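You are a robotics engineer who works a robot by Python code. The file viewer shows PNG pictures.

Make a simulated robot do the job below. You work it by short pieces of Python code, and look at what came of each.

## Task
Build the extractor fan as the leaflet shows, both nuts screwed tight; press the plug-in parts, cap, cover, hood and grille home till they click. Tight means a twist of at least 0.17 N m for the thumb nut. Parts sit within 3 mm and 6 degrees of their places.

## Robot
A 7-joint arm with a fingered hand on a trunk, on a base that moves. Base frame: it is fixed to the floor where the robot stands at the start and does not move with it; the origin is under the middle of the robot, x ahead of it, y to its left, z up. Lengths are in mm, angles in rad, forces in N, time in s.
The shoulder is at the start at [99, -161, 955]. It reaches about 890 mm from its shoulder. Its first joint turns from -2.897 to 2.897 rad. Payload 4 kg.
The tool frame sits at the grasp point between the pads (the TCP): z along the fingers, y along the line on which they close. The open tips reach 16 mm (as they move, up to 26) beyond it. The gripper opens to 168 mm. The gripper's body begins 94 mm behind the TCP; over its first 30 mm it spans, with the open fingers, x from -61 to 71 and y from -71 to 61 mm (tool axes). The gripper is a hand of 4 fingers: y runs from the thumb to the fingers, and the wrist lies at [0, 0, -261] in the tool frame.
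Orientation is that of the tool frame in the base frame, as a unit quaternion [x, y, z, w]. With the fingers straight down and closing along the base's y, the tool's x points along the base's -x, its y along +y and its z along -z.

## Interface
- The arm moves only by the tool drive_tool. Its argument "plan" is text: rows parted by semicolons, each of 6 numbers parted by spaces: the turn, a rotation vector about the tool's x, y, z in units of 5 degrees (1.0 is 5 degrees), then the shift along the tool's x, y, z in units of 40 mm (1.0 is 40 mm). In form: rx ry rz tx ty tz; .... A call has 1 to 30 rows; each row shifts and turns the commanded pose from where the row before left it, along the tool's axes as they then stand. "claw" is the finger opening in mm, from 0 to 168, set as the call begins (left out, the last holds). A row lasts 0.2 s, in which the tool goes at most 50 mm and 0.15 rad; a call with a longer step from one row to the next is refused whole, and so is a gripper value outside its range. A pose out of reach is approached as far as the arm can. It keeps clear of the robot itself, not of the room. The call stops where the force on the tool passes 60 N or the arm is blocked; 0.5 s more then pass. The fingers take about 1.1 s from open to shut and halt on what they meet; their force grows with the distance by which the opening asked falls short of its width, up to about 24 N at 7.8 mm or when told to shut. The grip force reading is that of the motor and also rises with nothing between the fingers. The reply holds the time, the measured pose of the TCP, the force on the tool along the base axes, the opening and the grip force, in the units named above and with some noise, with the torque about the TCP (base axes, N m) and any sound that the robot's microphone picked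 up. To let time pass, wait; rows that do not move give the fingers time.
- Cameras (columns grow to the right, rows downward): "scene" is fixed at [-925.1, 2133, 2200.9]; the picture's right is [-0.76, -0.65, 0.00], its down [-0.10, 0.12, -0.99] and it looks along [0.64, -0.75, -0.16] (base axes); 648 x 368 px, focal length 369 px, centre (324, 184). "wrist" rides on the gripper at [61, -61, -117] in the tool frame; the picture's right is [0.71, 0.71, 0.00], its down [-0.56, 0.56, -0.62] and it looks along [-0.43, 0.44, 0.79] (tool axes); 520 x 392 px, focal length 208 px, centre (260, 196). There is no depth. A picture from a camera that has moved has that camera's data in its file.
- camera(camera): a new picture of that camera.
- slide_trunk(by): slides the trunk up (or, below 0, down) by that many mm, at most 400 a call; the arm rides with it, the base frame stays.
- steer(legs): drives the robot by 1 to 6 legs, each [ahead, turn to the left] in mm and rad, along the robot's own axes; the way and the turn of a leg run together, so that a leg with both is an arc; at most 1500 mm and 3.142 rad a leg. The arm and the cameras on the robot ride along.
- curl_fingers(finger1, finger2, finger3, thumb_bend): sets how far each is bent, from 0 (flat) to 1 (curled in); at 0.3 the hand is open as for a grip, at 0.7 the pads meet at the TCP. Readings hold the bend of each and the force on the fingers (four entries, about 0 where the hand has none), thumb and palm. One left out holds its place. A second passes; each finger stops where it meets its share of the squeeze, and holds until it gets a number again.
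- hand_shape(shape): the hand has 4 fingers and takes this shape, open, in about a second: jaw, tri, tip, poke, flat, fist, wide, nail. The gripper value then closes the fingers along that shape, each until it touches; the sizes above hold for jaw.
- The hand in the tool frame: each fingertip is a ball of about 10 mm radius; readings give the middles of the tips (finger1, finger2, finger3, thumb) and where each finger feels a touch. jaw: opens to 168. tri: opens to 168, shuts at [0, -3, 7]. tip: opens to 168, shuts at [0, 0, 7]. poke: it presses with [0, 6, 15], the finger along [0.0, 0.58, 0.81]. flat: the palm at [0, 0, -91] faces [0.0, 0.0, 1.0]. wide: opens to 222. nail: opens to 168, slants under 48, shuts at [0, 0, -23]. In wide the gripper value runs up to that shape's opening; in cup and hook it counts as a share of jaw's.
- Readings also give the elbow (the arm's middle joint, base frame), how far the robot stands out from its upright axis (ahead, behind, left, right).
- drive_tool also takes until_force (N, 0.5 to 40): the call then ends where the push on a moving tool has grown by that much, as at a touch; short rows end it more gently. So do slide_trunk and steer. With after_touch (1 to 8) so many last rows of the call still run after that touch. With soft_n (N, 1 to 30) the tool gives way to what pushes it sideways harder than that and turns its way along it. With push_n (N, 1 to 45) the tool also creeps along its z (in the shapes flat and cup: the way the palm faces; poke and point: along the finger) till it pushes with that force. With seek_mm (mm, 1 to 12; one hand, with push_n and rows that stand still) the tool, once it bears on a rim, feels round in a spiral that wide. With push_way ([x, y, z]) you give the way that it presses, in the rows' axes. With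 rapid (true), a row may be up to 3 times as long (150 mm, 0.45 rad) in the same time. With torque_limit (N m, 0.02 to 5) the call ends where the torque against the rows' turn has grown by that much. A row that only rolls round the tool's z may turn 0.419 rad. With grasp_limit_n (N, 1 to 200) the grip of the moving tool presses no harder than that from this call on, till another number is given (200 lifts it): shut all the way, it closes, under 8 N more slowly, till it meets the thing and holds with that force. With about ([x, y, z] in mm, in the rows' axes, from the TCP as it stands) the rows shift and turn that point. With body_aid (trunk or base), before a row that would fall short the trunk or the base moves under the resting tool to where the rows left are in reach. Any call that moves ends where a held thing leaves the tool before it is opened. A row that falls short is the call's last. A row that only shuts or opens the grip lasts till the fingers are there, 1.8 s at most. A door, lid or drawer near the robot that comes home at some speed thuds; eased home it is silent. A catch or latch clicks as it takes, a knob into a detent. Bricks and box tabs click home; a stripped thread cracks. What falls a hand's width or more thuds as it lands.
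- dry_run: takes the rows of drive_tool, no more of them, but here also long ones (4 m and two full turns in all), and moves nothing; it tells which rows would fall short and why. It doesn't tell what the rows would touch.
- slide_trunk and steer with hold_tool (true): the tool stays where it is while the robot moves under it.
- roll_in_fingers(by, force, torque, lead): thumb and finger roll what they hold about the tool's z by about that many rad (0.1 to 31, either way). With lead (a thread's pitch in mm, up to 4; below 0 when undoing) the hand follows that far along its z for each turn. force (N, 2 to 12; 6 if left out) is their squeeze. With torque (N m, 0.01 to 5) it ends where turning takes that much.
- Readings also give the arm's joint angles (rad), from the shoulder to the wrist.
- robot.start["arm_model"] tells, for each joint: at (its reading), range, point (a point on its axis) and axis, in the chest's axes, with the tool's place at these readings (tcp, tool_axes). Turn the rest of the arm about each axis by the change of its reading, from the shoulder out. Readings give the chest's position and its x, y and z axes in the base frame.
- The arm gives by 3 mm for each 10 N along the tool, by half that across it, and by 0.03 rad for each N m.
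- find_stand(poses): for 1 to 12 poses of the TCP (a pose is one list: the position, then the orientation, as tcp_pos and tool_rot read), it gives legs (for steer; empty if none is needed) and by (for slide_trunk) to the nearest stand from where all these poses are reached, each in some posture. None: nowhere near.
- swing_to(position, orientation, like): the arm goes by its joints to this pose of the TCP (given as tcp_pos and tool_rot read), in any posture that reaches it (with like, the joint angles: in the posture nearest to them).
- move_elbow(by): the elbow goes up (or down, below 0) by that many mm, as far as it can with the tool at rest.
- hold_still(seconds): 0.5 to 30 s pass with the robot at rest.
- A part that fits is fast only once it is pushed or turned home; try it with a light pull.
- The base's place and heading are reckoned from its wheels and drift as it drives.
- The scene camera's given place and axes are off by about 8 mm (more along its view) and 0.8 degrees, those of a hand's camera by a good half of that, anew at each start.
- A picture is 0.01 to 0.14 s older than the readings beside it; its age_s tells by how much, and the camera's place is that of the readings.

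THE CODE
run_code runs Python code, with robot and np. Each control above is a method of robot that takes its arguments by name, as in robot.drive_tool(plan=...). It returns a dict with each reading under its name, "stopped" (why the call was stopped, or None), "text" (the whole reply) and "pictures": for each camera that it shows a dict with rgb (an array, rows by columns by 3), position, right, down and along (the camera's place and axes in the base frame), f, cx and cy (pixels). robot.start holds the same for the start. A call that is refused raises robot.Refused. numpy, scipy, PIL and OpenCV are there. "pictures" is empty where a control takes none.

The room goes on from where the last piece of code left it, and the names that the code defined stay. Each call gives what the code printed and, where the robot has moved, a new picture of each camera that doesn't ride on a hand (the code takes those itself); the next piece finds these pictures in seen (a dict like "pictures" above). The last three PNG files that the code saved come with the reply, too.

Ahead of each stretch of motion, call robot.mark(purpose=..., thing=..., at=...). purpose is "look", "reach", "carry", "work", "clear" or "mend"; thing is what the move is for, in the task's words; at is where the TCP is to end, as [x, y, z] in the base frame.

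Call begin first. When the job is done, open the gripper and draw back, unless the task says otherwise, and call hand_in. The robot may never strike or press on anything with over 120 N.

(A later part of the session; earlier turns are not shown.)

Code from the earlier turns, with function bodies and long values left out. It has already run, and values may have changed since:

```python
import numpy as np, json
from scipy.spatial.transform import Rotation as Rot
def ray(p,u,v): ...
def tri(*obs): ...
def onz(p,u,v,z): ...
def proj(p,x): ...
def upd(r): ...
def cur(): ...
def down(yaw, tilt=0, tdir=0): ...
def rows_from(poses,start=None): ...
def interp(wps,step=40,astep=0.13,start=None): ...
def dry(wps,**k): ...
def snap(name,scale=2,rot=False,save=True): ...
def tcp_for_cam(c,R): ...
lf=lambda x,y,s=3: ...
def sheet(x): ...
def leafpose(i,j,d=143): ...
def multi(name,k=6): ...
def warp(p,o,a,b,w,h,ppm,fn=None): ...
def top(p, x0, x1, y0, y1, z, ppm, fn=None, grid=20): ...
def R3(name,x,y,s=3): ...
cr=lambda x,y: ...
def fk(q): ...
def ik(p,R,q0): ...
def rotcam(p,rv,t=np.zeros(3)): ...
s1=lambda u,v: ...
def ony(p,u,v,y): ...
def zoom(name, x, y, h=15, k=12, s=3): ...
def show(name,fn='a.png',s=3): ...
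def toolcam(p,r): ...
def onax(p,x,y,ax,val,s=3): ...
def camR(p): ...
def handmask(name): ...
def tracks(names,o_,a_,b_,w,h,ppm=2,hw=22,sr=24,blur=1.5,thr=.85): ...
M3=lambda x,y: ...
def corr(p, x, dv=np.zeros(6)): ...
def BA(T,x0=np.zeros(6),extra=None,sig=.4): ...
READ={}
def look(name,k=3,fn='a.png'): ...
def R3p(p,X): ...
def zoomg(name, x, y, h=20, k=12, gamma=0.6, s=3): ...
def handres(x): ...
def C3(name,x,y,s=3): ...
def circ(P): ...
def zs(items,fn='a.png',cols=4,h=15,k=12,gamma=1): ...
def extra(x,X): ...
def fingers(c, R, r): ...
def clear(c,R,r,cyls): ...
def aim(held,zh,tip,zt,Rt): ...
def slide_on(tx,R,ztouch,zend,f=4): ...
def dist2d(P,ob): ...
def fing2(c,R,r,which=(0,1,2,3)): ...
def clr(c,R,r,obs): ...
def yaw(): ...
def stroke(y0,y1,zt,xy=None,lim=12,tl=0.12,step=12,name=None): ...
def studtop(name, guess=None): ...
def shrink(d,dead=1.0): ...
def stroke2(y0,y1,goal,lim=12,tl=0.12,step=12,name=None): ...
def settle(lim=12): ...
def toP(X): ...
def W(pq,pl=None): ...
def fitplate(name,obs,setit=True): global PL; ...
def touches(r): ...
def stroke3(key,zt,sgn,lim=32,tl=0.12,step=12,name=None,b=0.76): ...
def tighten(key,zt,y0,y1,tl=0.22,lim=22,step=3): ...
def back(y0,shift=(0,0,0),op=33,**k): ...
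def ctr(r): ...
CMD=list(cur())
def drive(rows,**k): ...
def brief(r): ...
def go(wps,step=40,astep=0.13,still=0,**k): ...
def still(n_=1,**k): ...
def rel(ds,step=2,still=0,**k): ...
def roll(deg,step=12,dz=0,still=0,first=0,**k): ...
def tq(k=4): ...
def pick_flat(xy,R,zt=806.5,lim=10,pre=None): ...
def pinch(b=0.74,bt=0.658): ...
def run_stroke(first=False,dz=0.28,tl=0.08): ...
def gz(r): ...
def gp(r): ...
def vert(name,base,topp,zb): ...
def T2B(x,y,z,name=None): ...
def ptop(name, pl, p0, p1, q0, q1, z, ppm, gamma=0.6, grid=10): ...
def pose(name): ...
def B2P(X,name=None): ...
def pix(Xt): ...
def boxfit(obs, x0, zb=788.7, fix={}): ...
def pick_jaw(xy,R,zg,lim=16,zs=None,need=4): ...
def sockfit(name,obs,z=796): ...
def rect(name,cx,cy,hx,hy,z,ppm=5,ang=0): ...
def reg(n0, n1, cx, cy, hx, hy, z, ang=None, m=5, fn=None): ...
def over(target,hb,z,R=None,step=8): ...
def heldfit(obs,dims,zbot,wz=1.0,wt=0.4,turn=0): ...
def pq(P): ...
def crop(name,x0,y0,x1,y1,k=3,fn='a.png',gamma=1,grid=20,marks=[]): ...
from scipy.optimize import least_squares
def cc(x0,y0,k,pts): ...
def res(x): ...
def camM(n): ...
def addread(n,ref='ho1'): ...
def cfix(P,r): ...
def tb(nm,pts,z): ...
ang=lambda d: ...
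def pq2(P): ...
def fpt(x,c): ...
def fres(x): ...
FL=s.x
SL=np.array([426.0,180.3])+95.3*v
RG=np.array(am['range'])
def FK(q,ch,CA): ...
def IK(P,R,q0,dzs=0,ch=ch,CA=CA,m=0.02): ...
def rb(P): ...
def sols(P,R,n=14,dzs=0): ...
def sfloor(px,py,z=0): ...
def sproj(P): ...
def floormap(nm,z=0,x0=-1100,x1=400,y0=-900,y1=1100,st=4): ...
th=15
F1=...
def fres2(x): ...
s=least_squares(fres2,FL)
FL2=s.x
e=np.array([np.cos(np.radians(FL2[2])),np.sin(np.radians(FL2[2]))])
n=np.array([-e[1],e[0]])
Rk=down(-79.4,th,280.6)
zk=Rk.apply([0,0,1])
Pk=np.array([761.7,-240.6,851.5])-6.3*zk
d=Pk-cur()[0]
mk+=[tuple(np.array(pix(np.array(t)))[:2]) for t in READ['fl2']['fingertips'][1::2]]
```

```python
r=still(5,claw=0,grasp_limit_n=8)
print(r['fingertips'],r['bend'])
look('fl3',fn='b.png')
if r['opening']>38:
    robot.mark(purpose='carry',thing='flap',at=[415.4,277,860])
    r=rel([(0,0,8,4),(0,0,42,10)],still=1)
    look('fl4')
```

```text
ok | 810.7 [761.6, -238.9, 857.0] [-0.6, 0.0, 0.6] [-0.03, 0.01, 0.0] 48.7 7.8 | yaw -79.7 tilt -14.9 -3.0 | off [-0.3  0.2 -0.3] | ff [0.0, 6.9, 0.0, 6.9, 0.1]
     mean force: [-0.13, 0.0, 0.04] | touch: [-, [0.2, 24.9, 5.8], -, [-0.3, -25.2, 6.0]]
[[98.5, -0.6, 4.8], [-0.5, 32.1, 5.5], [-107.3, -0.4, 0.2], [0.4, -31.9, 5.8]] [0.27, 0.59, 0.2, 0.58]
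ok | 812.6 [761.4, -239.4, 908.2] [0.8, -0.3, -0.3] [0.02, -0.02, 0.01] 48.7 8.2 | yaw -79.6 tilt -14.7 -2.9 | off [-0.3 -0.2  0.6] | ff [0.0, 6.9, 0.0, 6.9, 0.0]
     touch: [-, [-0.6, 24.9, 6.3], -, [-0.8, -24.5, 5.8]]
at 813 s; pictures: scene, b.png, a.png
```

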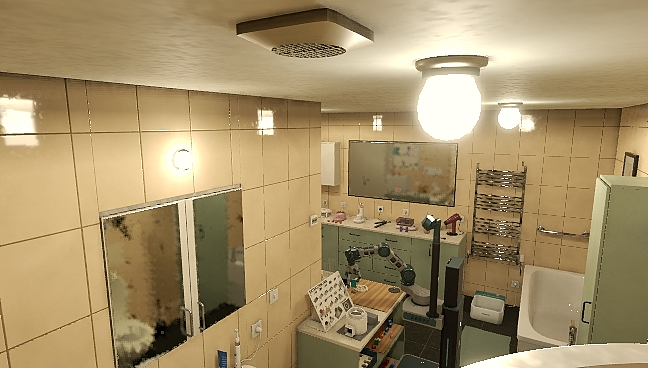

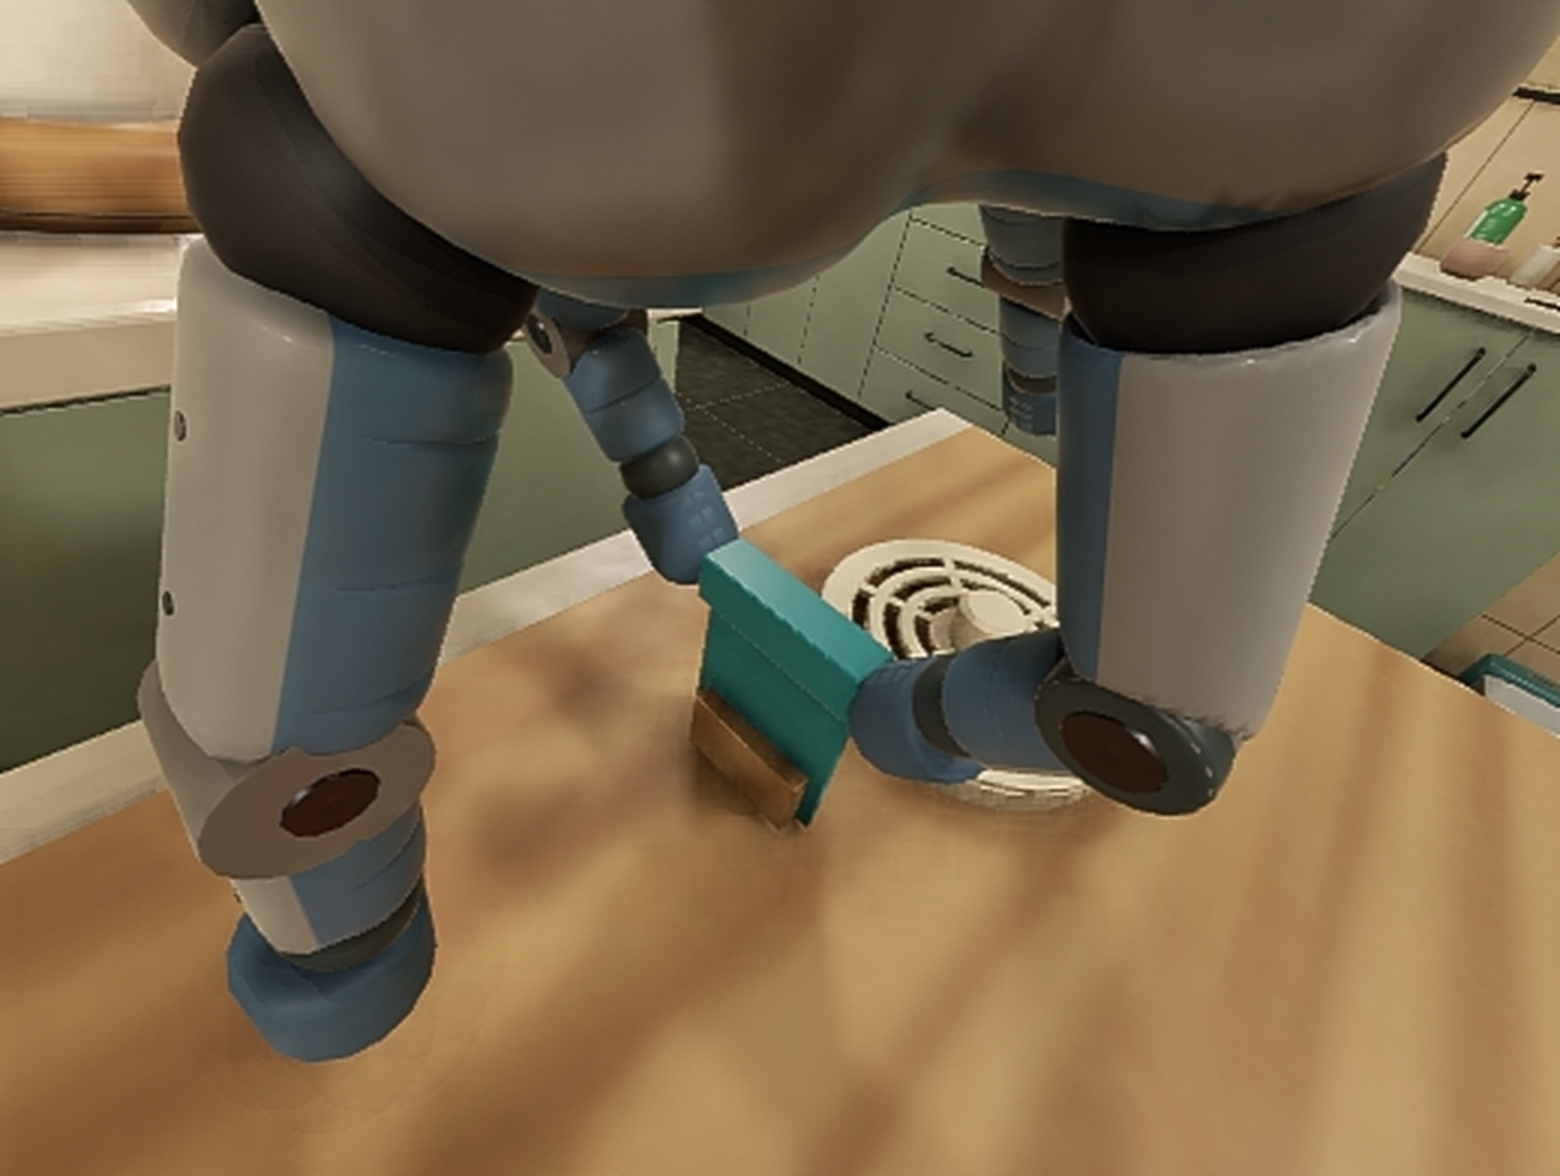

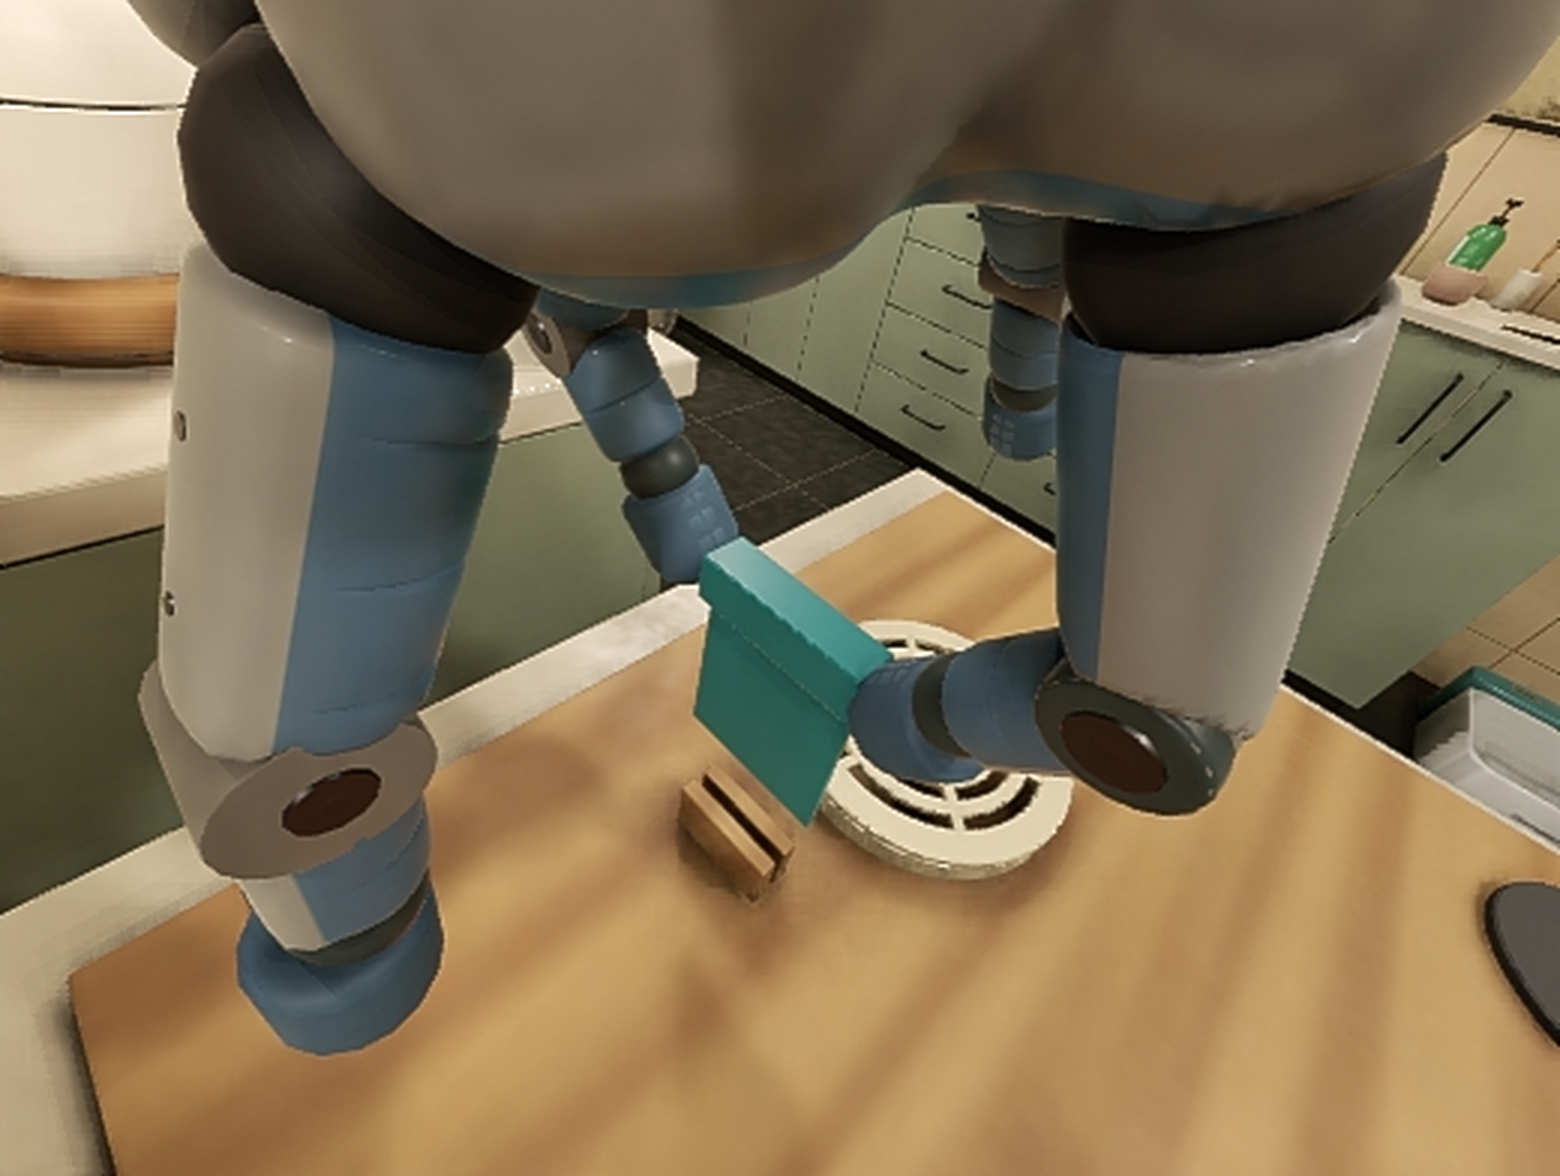

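```python
Rs=down(-83.7,th,276.3)
robot.mark(purpose='carry',thing='flap',at=[415.4,277,860])
r=go([((700,-235,960),Rk),((520,-150,1000),Rs)])
r=robot.steer(legs=[[-140,-0.55],[-140,0.55],[140,0.55],[128,-0.55]])
upd(r); print(r['text'])
```

```text
ok | 814.9 [520.1, -151.6, 1000.2] [-0.5, -0.2, 0.0] [0.03, 0.01, 0.01] 48.7 7.8 | yaw -83.4 tilt -15.2 -1.8 | off [ 0.1 -1.1  0.1] | ff [0.1, 6.9, 0.1, 6.8, 0.1]
     touch: [-, [0.1, 24.7, 6.5], -, [-0.5, -25.2, 6.0]]
time_s: 821.6
tcp_pos: [476.0, -0.1, 1001.7]
tool_rot: [0.658, 0.741, -0.088, 0.096]
wrist_force: [0.7, 0.1, -0.2]
wrist_torque: [-0.02, 0.01, -0.02]
opening: 48.7
grip_force: 8.2
shape: tip
bend: [0.27, 0.59, 0.27, 0.58]
finger forces: [0.0, 6.3, 0.0, 0.1, 6.3, 0.1]
fingertips: [[97.3, 0.2, 4.6], [-0.5, 32.1, 5.5], [-97.2, 0.7, 4.7], [0.4, -31.9, 5.8]]
touch: [-, [0.0, 24.9, 6.2], -, [0.2, -25.1, 6.6]]
joint angles: [0.391, -1.501, 0.18, 1.667, 1.257, 1.47, -0.054]
elbow: [340.4, -142.9, 1281.0]
trunk travel left (down, up): [-514.0, 76.0]
robot x, y, heading: [88.4, -203.1, 0.198]
stands out: [494.0, 262.0, 267.0, 267.0]
chest position: [96.5, -203.2, 1029.8]
chest axes: [[0.9805, 0.1967, -0.0002], [-0.1967, 0.9805, 0.0], [0.0002, 0.0, 1.0]]
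at 822 s; pictures: scene
```

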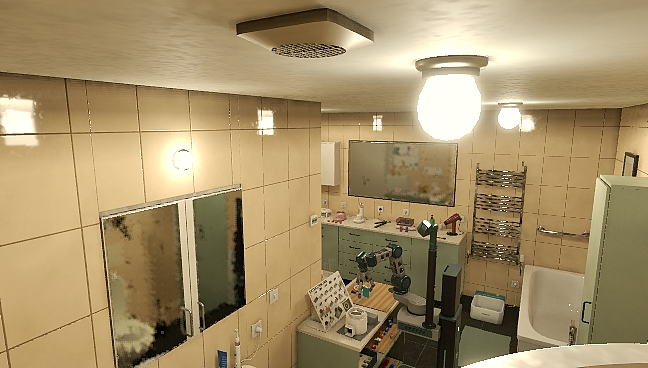

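```python
print(CMD[0],cur()[0])
CMD[0],CMD[1]=cur()
Ps=np.array([SL[0],SL[1],851])-6.3*Rs.apply([0,0,1])
wp=[((440,180,1000),Rs),(Ps+[0,0,125],Rs),(Ps+[0,0,70],Rs),(Ps,Rs)]
dry(wp)
look('fl5')
```

```text
[ 520.02750881 -150.48259128 1000.06119002] [ 4.7600e+02 -1.0000e-01  1.0017e+03]
12 would fall short: row 5, 6, 7, 8 (row 5: joint 5 at its end (1 is at the shoulder); short by 5.0 mm and 0.0 rad; another posture of the arm reaches the last pose; with body_aid the robot looks for a place from which the rows are in reach)
fingertips at the last pose, as now bent (base frame): [[406.0, 367.0, 826.0], [449.0, 277.0, 850.0], [427.0, 180.0, 876.0], [385.0, 270.0, 850.0]]
at 822 s; pictures: scene, a.png
```

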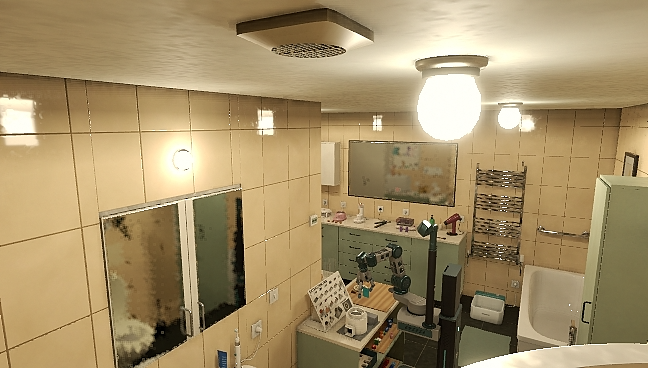

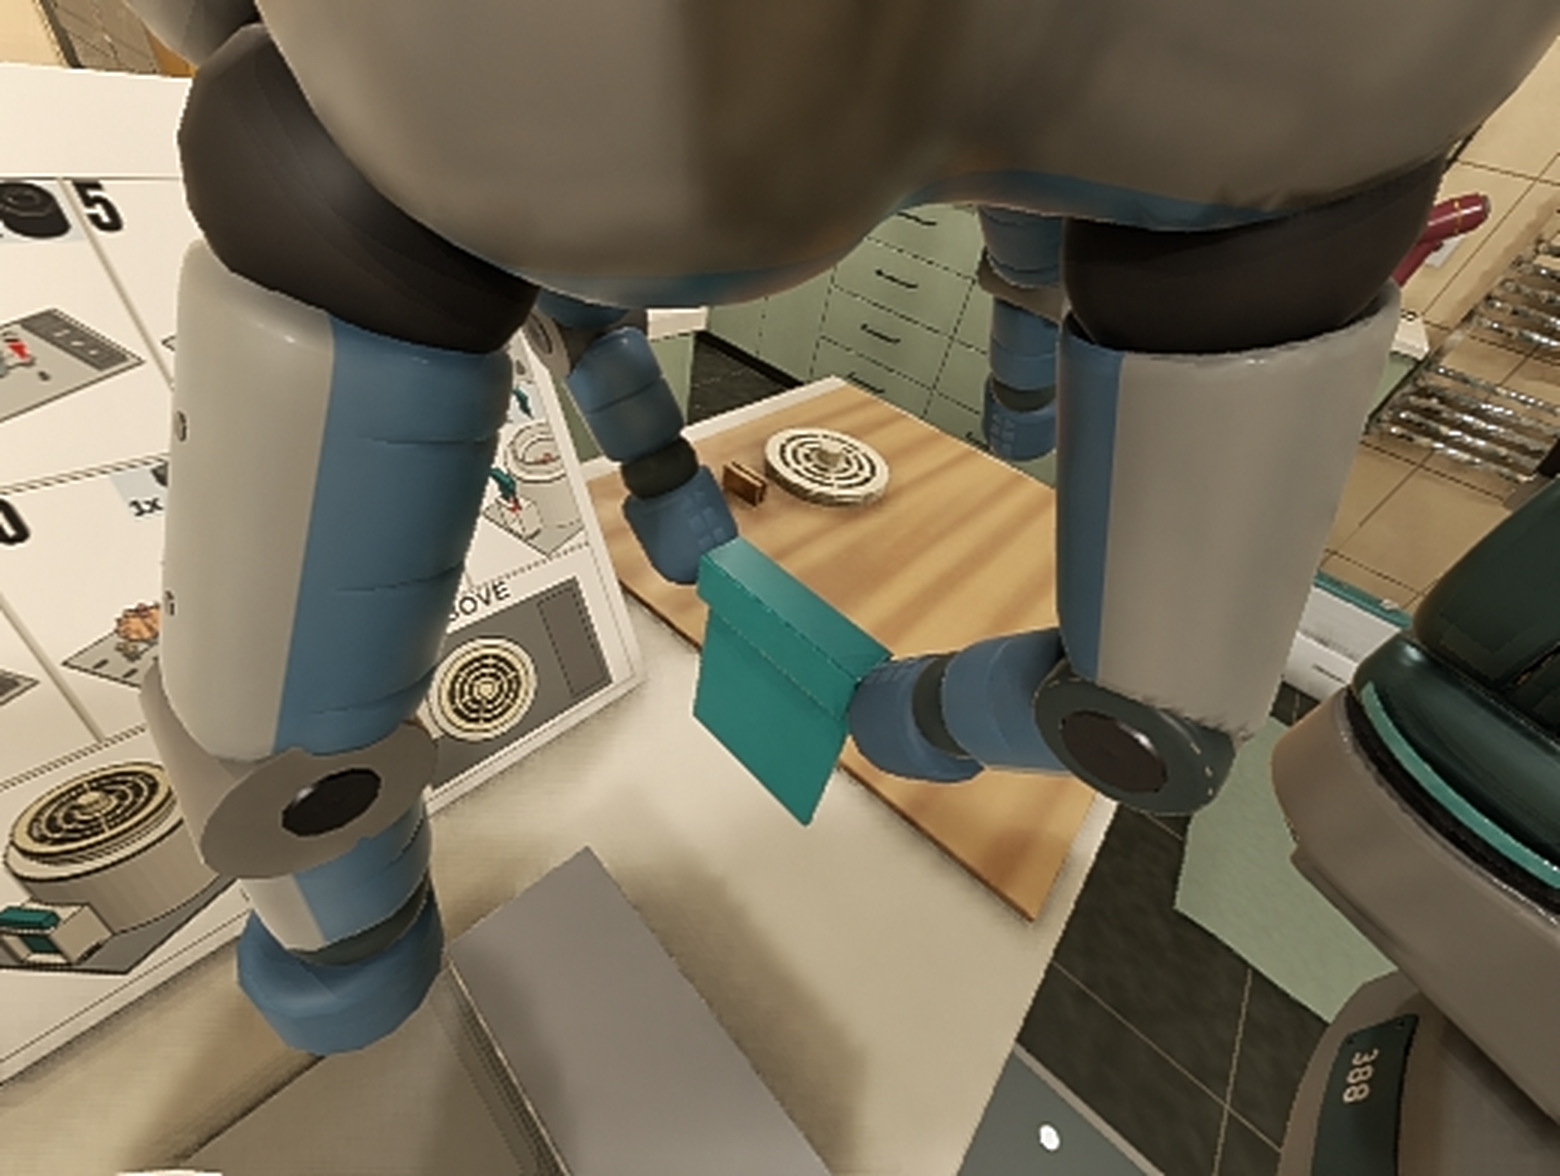

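```python
rr=READ['fl5']; ch=np.array(rr['chest position']);CA=np.array(rr['chest axes']); q_now=np.array(rr['joint angles'])
def fam(P,R,q5s=(-0.6,-0.3,0,0.3,0.6,0.9,1.2,1.45),dzs=0,q0=None):
    for q5 in q5s:
        best=None
        for init in ([0.3,-1.4,0.6,1.2,0,1.3,0.5],[-0.3,-1.0,0.9,0.8,0,1.6,0.8]):
            def f(y):
                q=np.r_[y[:4],q5,y[4:]]; p,Rm,_=FK(q,ch+[0,0,dzs],CA); return np.r_[p-P,200*(Rot.from_matrix(Rm)*R.inv()).as_rotvec()]
            idx=[0,1,2,3,5,6]; s=least_squares(f,np.array(init)[idx],bounds=(RG[idx,0]+0.02,RG[idx,1]-0.02),max_nfev=40)
            if best is None or s.cost<best.cost: best=s
        print('  ',np.round(np.r_[best.x[:4],q5,best.x[4:]],2),round(np.linalg.norm(best.fun),1))
for h in (0,70,125):
    print(h); fam(Ps+[0,0,h],Rs)
print('now',q_now); fam(cur()[0],cur()[1])
```

```text
0
   [ 0.13 -1.26  1.15  0.54 -0.6   1.73  1.82] 0.0
   [ 0.21 -1.39  1.28  0.28 -0.3   1.84  1.56] 0.0
   [ 0.24 -1.42  1.29  0.26  0.    1.84  1.28] 15.6
   [-0.52 -0.61  0.62  1.48  0.3   1.27  0.94] 0.4
   [-0.07 -1.2   0.9   1.01  0.6   1.47  0.77] 0.0
   [-0.09 -1.21  0.97  0.9   0.9   1.51  0.5 ] 0.0
   [-0.17 -1.15  1.01  0.84  1.2   1.52  0.21] 0.0
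   [-0.27 -1.04  1.04  0.79  1.45  1.53 -0.05] 0.0
70
   [-0.06 -1.04  0.87  0.8  -0.6   1.74  1.8 ] 0.0
   [ 0.09 -1.25  1.01  0.54 -0.3   1.85  1.55] 0.0
   [ 0.15 -1.32  1.16  0.26  0.    1.97  1.27] 15.9
   [-0.5  -0.61  0.51  1.41  0.3   1.44  0.91] 12.8
   [-0.75 -0.35  0.5   1.44  0.6   1.41  0.6 ] 2.7
   [-0.56 -0.64  0.62  1.26  0.9   1.48  0.4 ] 0.0
   [-0.59 -0.62  0.68  1.17  1.2   1.5   0.11] 0.0
   [-0.72 -0.46  0.73  1.1   1.45  1.49 -0.17] 0.0
125
   [-0.34 -0.7   0.64  1.   -0.6   1.77  1.73] 0.0
   [-0.1  -1.04  0.8   0.73 -0.3   1.87  1.52] 0.0
   [ 0.02 -1.18  0.96  0.44  0.    1.99  1.26] 16.6
   [-0.49 -0.6   0.45  1.3   0.3   1.58  0.88] 23.6
   [-0.73 -0.35  0.39  1.41  0.6   1.5   0.57] 20.8
   [-0.87 -0.21  0.42  1.37  0.9   1.48  0.28] 17.9
   [-0.94 -0.15  0.49  1.28  1.2   1.47 -0.01] 17.3
   [-0.97 -0.13  0.56  1.19  1.45  1.47 -0.26] 18.8
now [ 0.391 -1.501  0.18   1.667  1.257  1.47  -0.054]
   [ 1.32 -2.07  0.73  0.78 -0.6   1.88  1.42] 0.0
   [ 1.49 -2.22  0.9   0.47 -0.3   1.99  1.1 ] 11.4
   [ 0.76 -1.57  0.24  1.52  0.    1.59  0.91] 32.2
   [ 0.41 -1.29  0.    1.83  0.3   1.48  0.67] 25.9
   [ 0.25 -1.21 -0.06  1.92  0.6   1.45  0.45] 16.0
   [ 0.06 -1.07 -0.09  1.96  0.9   1.44  0.2 ] 5.0
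   [ 0.32 -1.43  0.13  1.72  1.2   1.47 -0.  ] 0.0
   [ 0.42 -1.54  0.25  1.58  1.45  1.48 -0.24] 0.0
at 822 s; pictures: none, as the robot has not moved
```

```python
def Rt(t): return down(-83.7,t,276.3)
for t1,t2 in [(4,8),(8,10),(11,12)]:
    wp=[((435,180,992),Rt(t1)),(Ps+[0,-6,122],Rt(t1)),(Ps+[0,0,95],Rt(t2)),(Ps+[0,0,72],Rs),(Ps,Rs)]
    print(t1,t2); dry(wp)
# odometry check from this picture
print(np.round(tb('fl5',[(587,847),(447,950)],835.3),1),np.round(tb('fl5',[(1033,918)],788.7),1),np.round(tb('cv5',[(1452,1028)],788.7),1),np.round(tb('pl1',[(1300,1046)],788.7),1))
```

```text
4 8
12 every row is in reach
fingertips at the last pose, as now bent (base frame): [[406.0, 367.0, 826.0], [448.0, 277.0, 850.0], [427.0, 180.0, 876.0], [385.0, 270.0, 850.0]]
8 10
12 every row is in reach
fingertips at the last pose, as now bent (base frame): [[406.0, 367.0, 826.0], [448.0, 277.0, 850.0], [427.0, 180.0, 876.0], [385.0, 270.0, 850.0]]
11 12
12 would fall short: row 8 (row 8: the arm can't take that pose from this posture; short by 4.0 mm and 0.0 rad; another posture of the arm reaches the last pose; with body_aid the robot looks for a place from which the rows are in reach)
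fingertips at the last pose, as now bent (base frame): [[406.0, 367.0, 826.0], [448.0, 277.0, 850.0], [427.0, 180.0, 876.0], [385.0, 270.0, 850.0]]
[[521.2  29.7]
 [514.   86.5]] [[ 385.3 -146.2]] [[ 388.8 -148.9]] [[ 388.9 -151. ]]
at 822 s; pictures: scene
```

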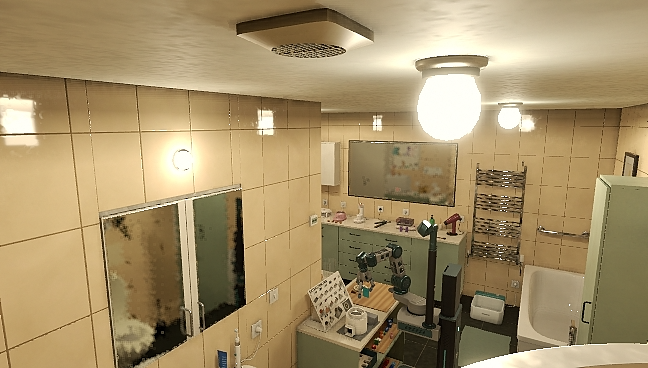

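```python
def Rt(t,yw=7.0): return down(yw-90,t,yw+270)
Rs=Rt(15); SL2=np.array([406.5,280.5]); Ps=np.array([SL2[0],SL2[1],851])-6.3*Rs.apply([0,0,1])
wp=[((430,185,994),Rt(6)),(Ps+[0,-6,124],Rt(6)),(Ps+[0,0,95],Rt(9),20),(Ps+[0,0,70],Rs,14)]
t=dry(wp)['text']
if 'every row' in t:
    r=go(wp,still=1); print(r['joint angles'])
    look('fl6')
```

```text
12 every row is in reach
fingertips at the last pose, as now bent (base frame): [[396.0, 372.0, 896.0], [439.0, 283.0, 920.0], [419.0, 186.0, 947.0], [376.0, 275.0, 920.0]]
ok | 824.4 [408.7, 280.7, 925.6] [0.1, 0.0, -1.3] [0.01, 0.01, -0.02] 48.7 7.7 | yaw -83.1 tilt -14.6 -1.8 | off [ 1.7 -1.  -1. ] | ff [0.1, 6.1, 0.1, 6.2, 0.0]
     touch: [-, [0.0, 25.3, 5.9], -, [0.3, -23.8, 5.6]]
[-0.525, -0.705, 0.634, 1.237, 0.916, 1.487, 0.401]
at 824 s; pictures: scene, a.png
```

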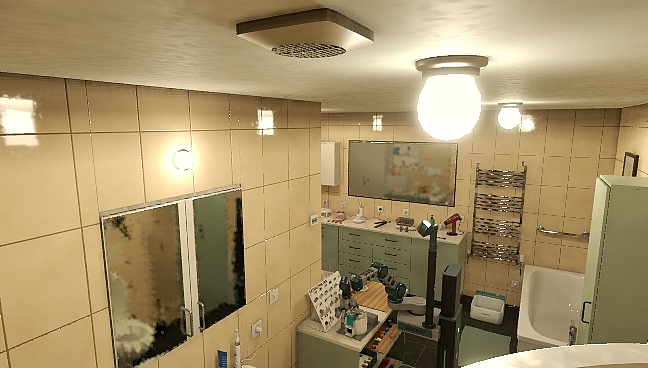

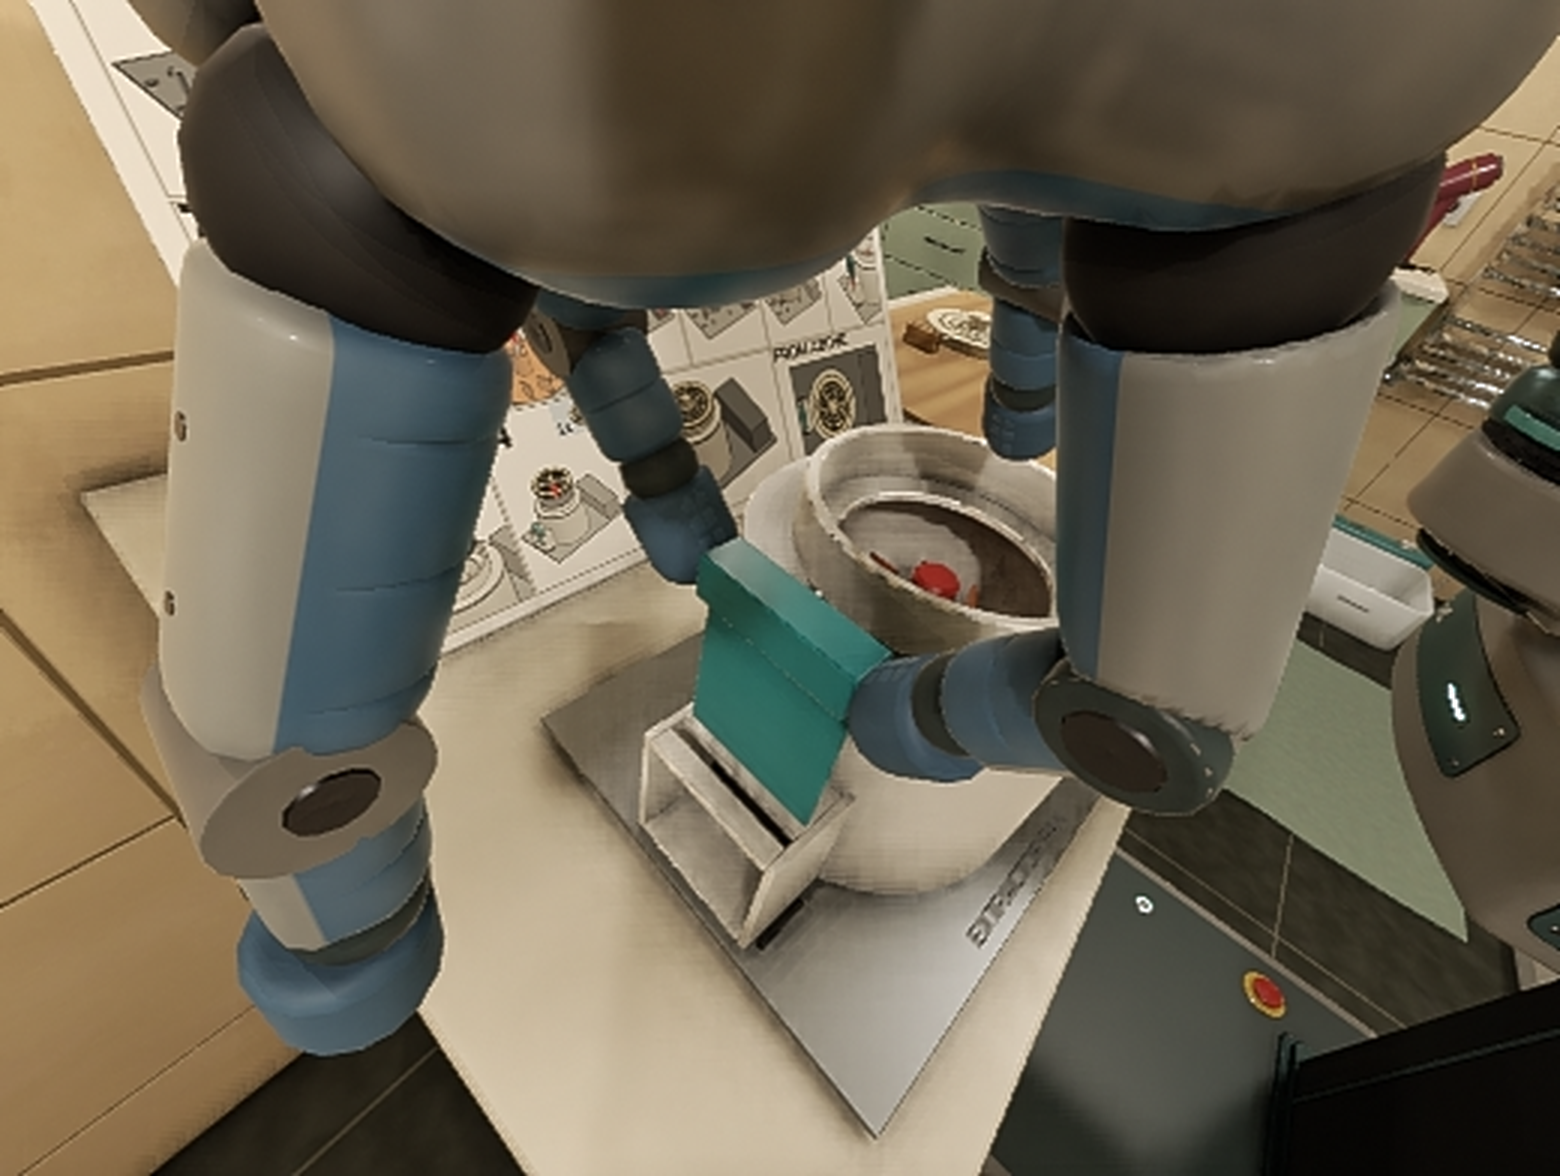

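```python
crop('fl6',620,680,880,960,5,'a.png',grid=10,gamma=1.2)
zs([('fl6',875,1132),('fl6',541,719),('fl6',808,822),('fl6',695,714)],fn='b.png',cols=4,h=15,k=12)
```

```text
at 824 s; pictures: a.png, b.png
```

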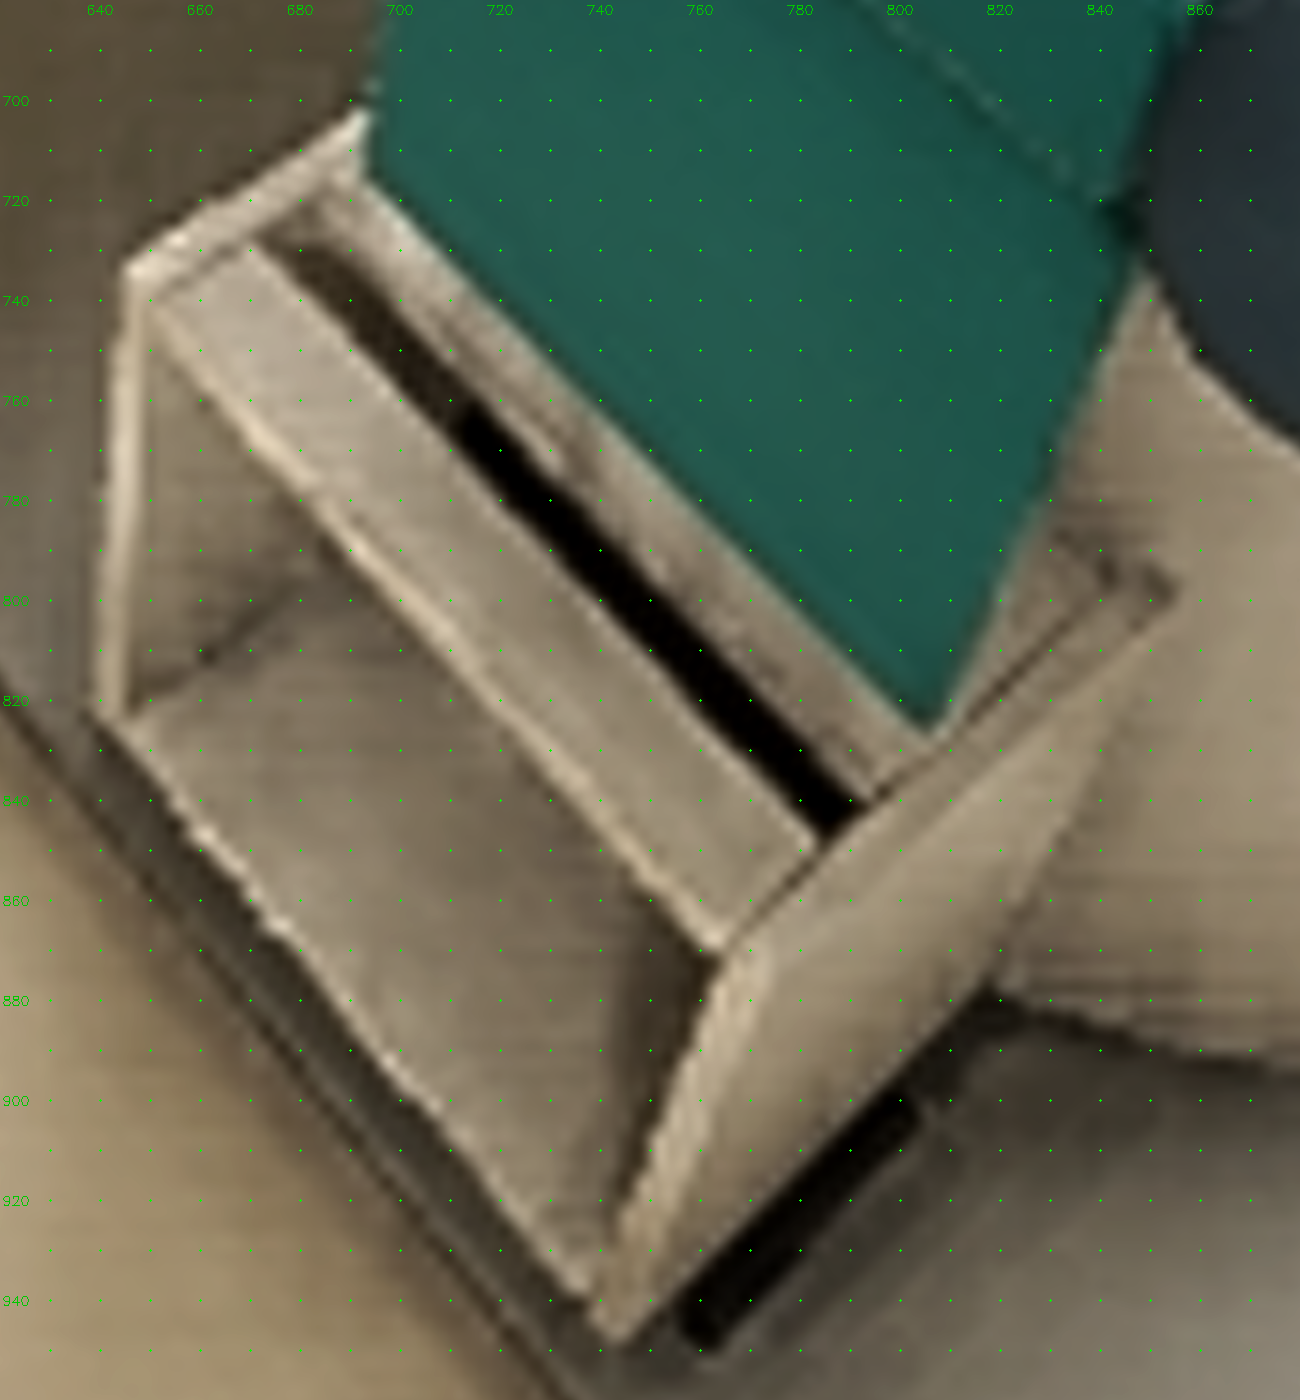

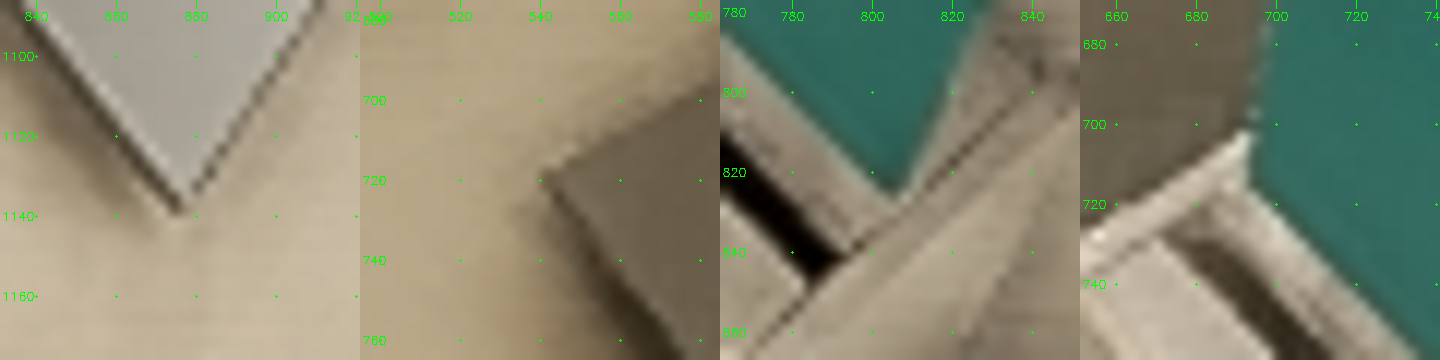

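```python
Pc=tb('fl6',[(876,1135),(541,718)],785.5); d=Pc[1]-Pc[0]; yw=np.degrees(np.arctan2(d[1],d[0])); print(Pc,np.hypot(*d),yw)
u2=d/np.hypot(*d); v2=np.array([-u2[1],u2[0]]); E=Pc.mean(0)
def pq3(P): return np.round([(P[:2]-E)@u2,(P[:2]-E)@v2],1).tolist()
print('mouth bottom',[pq3(p) for p in tb('fl6',[(639,823),(743,949)],785.5)])
for z in (840,842,844,846):
    print(z,'mouth top',[pq3(p) for p in tb('fl6',[(645,733.5),(772,872)],z)],'slot outer',[pq3(p) for p in tb('fl6',[(670,728.5),(784.5,848)],z)],'inner',[pq3(p) for p in tb('fl6',[(685,719),(798,836)],z)])
zb=788.7+READ['fl6']['tcp_pos'][2]-857.0
print('blade',zb,[pq3(p) for p in tb('fl6',[(693,714),(806.5,827)],zb)])
t6=cur()[0]+5.8*cur()[1].apply([0,0,1]); print('pinch',pq3(t6),t6)
# the same from the picture in the holder
print(np.round(tb('fl2',[(809,828)],788.7),1))
```

```text
[[317.33333308 285.78591496]
 [505.27721996 307.13340895]] 189.15237274490676 6.480134445969269
mouth bottom [[29.4, -4.0], [-30.7, -4.3]]
840 mouth top [[32.5, -6.6], [-28.8, -7.2]] slot outer [[29.0, -14.3], [-26.2, -15.1]] inner [[28.9, -20.8], [-26.3, -21.1]]
842 mouth top [[31.5, -5.7], [-29.2, -6.3]] slot outer [[28.0, -13.4], [-26.6, -14.2]] inner [[27.9, -19.8], [-26.7, -20.1]]
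844 mouth top [[30.4, -4.9], [-29.6, -5.5]] slot outer [[26.9, -12.5], [-27.0, -13.2]] inner [[26.9, -18.8], [-27.1, -19.1]]
846 mouth top [[29.4, -4.0], [-30.0, -4.6]] slot outer [[25.9, -11.5], [-27.4, -12.3]] inner [[25.9, -17.8], [-27.5, -18.1]]
blade 857.3000000000002 [[20.1, -15.3], [-29.6, -16.1]]
pinch [-4.4, -16.8] [408.8775087  279.2355938  919.99072151]
[[ 736.7 -245.1]]
at 824 s; pictures: none, as the robot has not moved
```

```python
tg=cur()[0][:2]+4.3*u2+1.5*v2
d=tg-cur()[0][:2]
r=rel([(d[0],d[1],-6,4)],still=1)
d=tg-cur()[0][:2]; print(d)
look('fl7',fn='b.png')
r=rel([(d[0]*0.7,d[1]*0.7,-3,2),(0,0,-10,1.7),(0,0,893-cur()[0][2]+13-12,4)],until_force=2.5)
print(tg-cur()[0][:2], r['fingertips'])
look('fl8')
```

```text
ok | 825.3 [411.2, 282.8, 920.4] [-0.3, 0.1, 0.0] [0.01, 0.01, 0.01] 48.7 8.3 | yaw -83.1 tilt -14.7 -1.9 | off [ 0.1 -0.9 -0.2] | ff [0.0, 6.1, 0.0, 6.2, 0.0]
     touch: [-, [-0.1, 25.3, 5.9], -, [-0.2, -23.9, 5.9]]
[ 1.60323942 -0.12429095]
ok | 828.8 [412.3, 283.2, 879.7] [0.4, 1.2, -0.3] [0.01, 0.01, 0.01] 48.1 7.9 | yaw -83.1 tilt -14.7 -1.9 | off [ 0.  -0.3 -1.1] | ff [0.0, 6.1, 0.0, 6.2, 0.1]
     touch: [-, [0.0, 25.0, 6.4], -, [-0.4, -25.1, 6.1]]
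[ 0.50323942 -0.52429095] [[97.3, 0.2, 4.6], [-0.5, 32.1, 5.5], [-97.2, 0.7, 4.7], [0.4, -31.9, 5.8]]
at 829 s; pictures: scene, b.png, a.png
```

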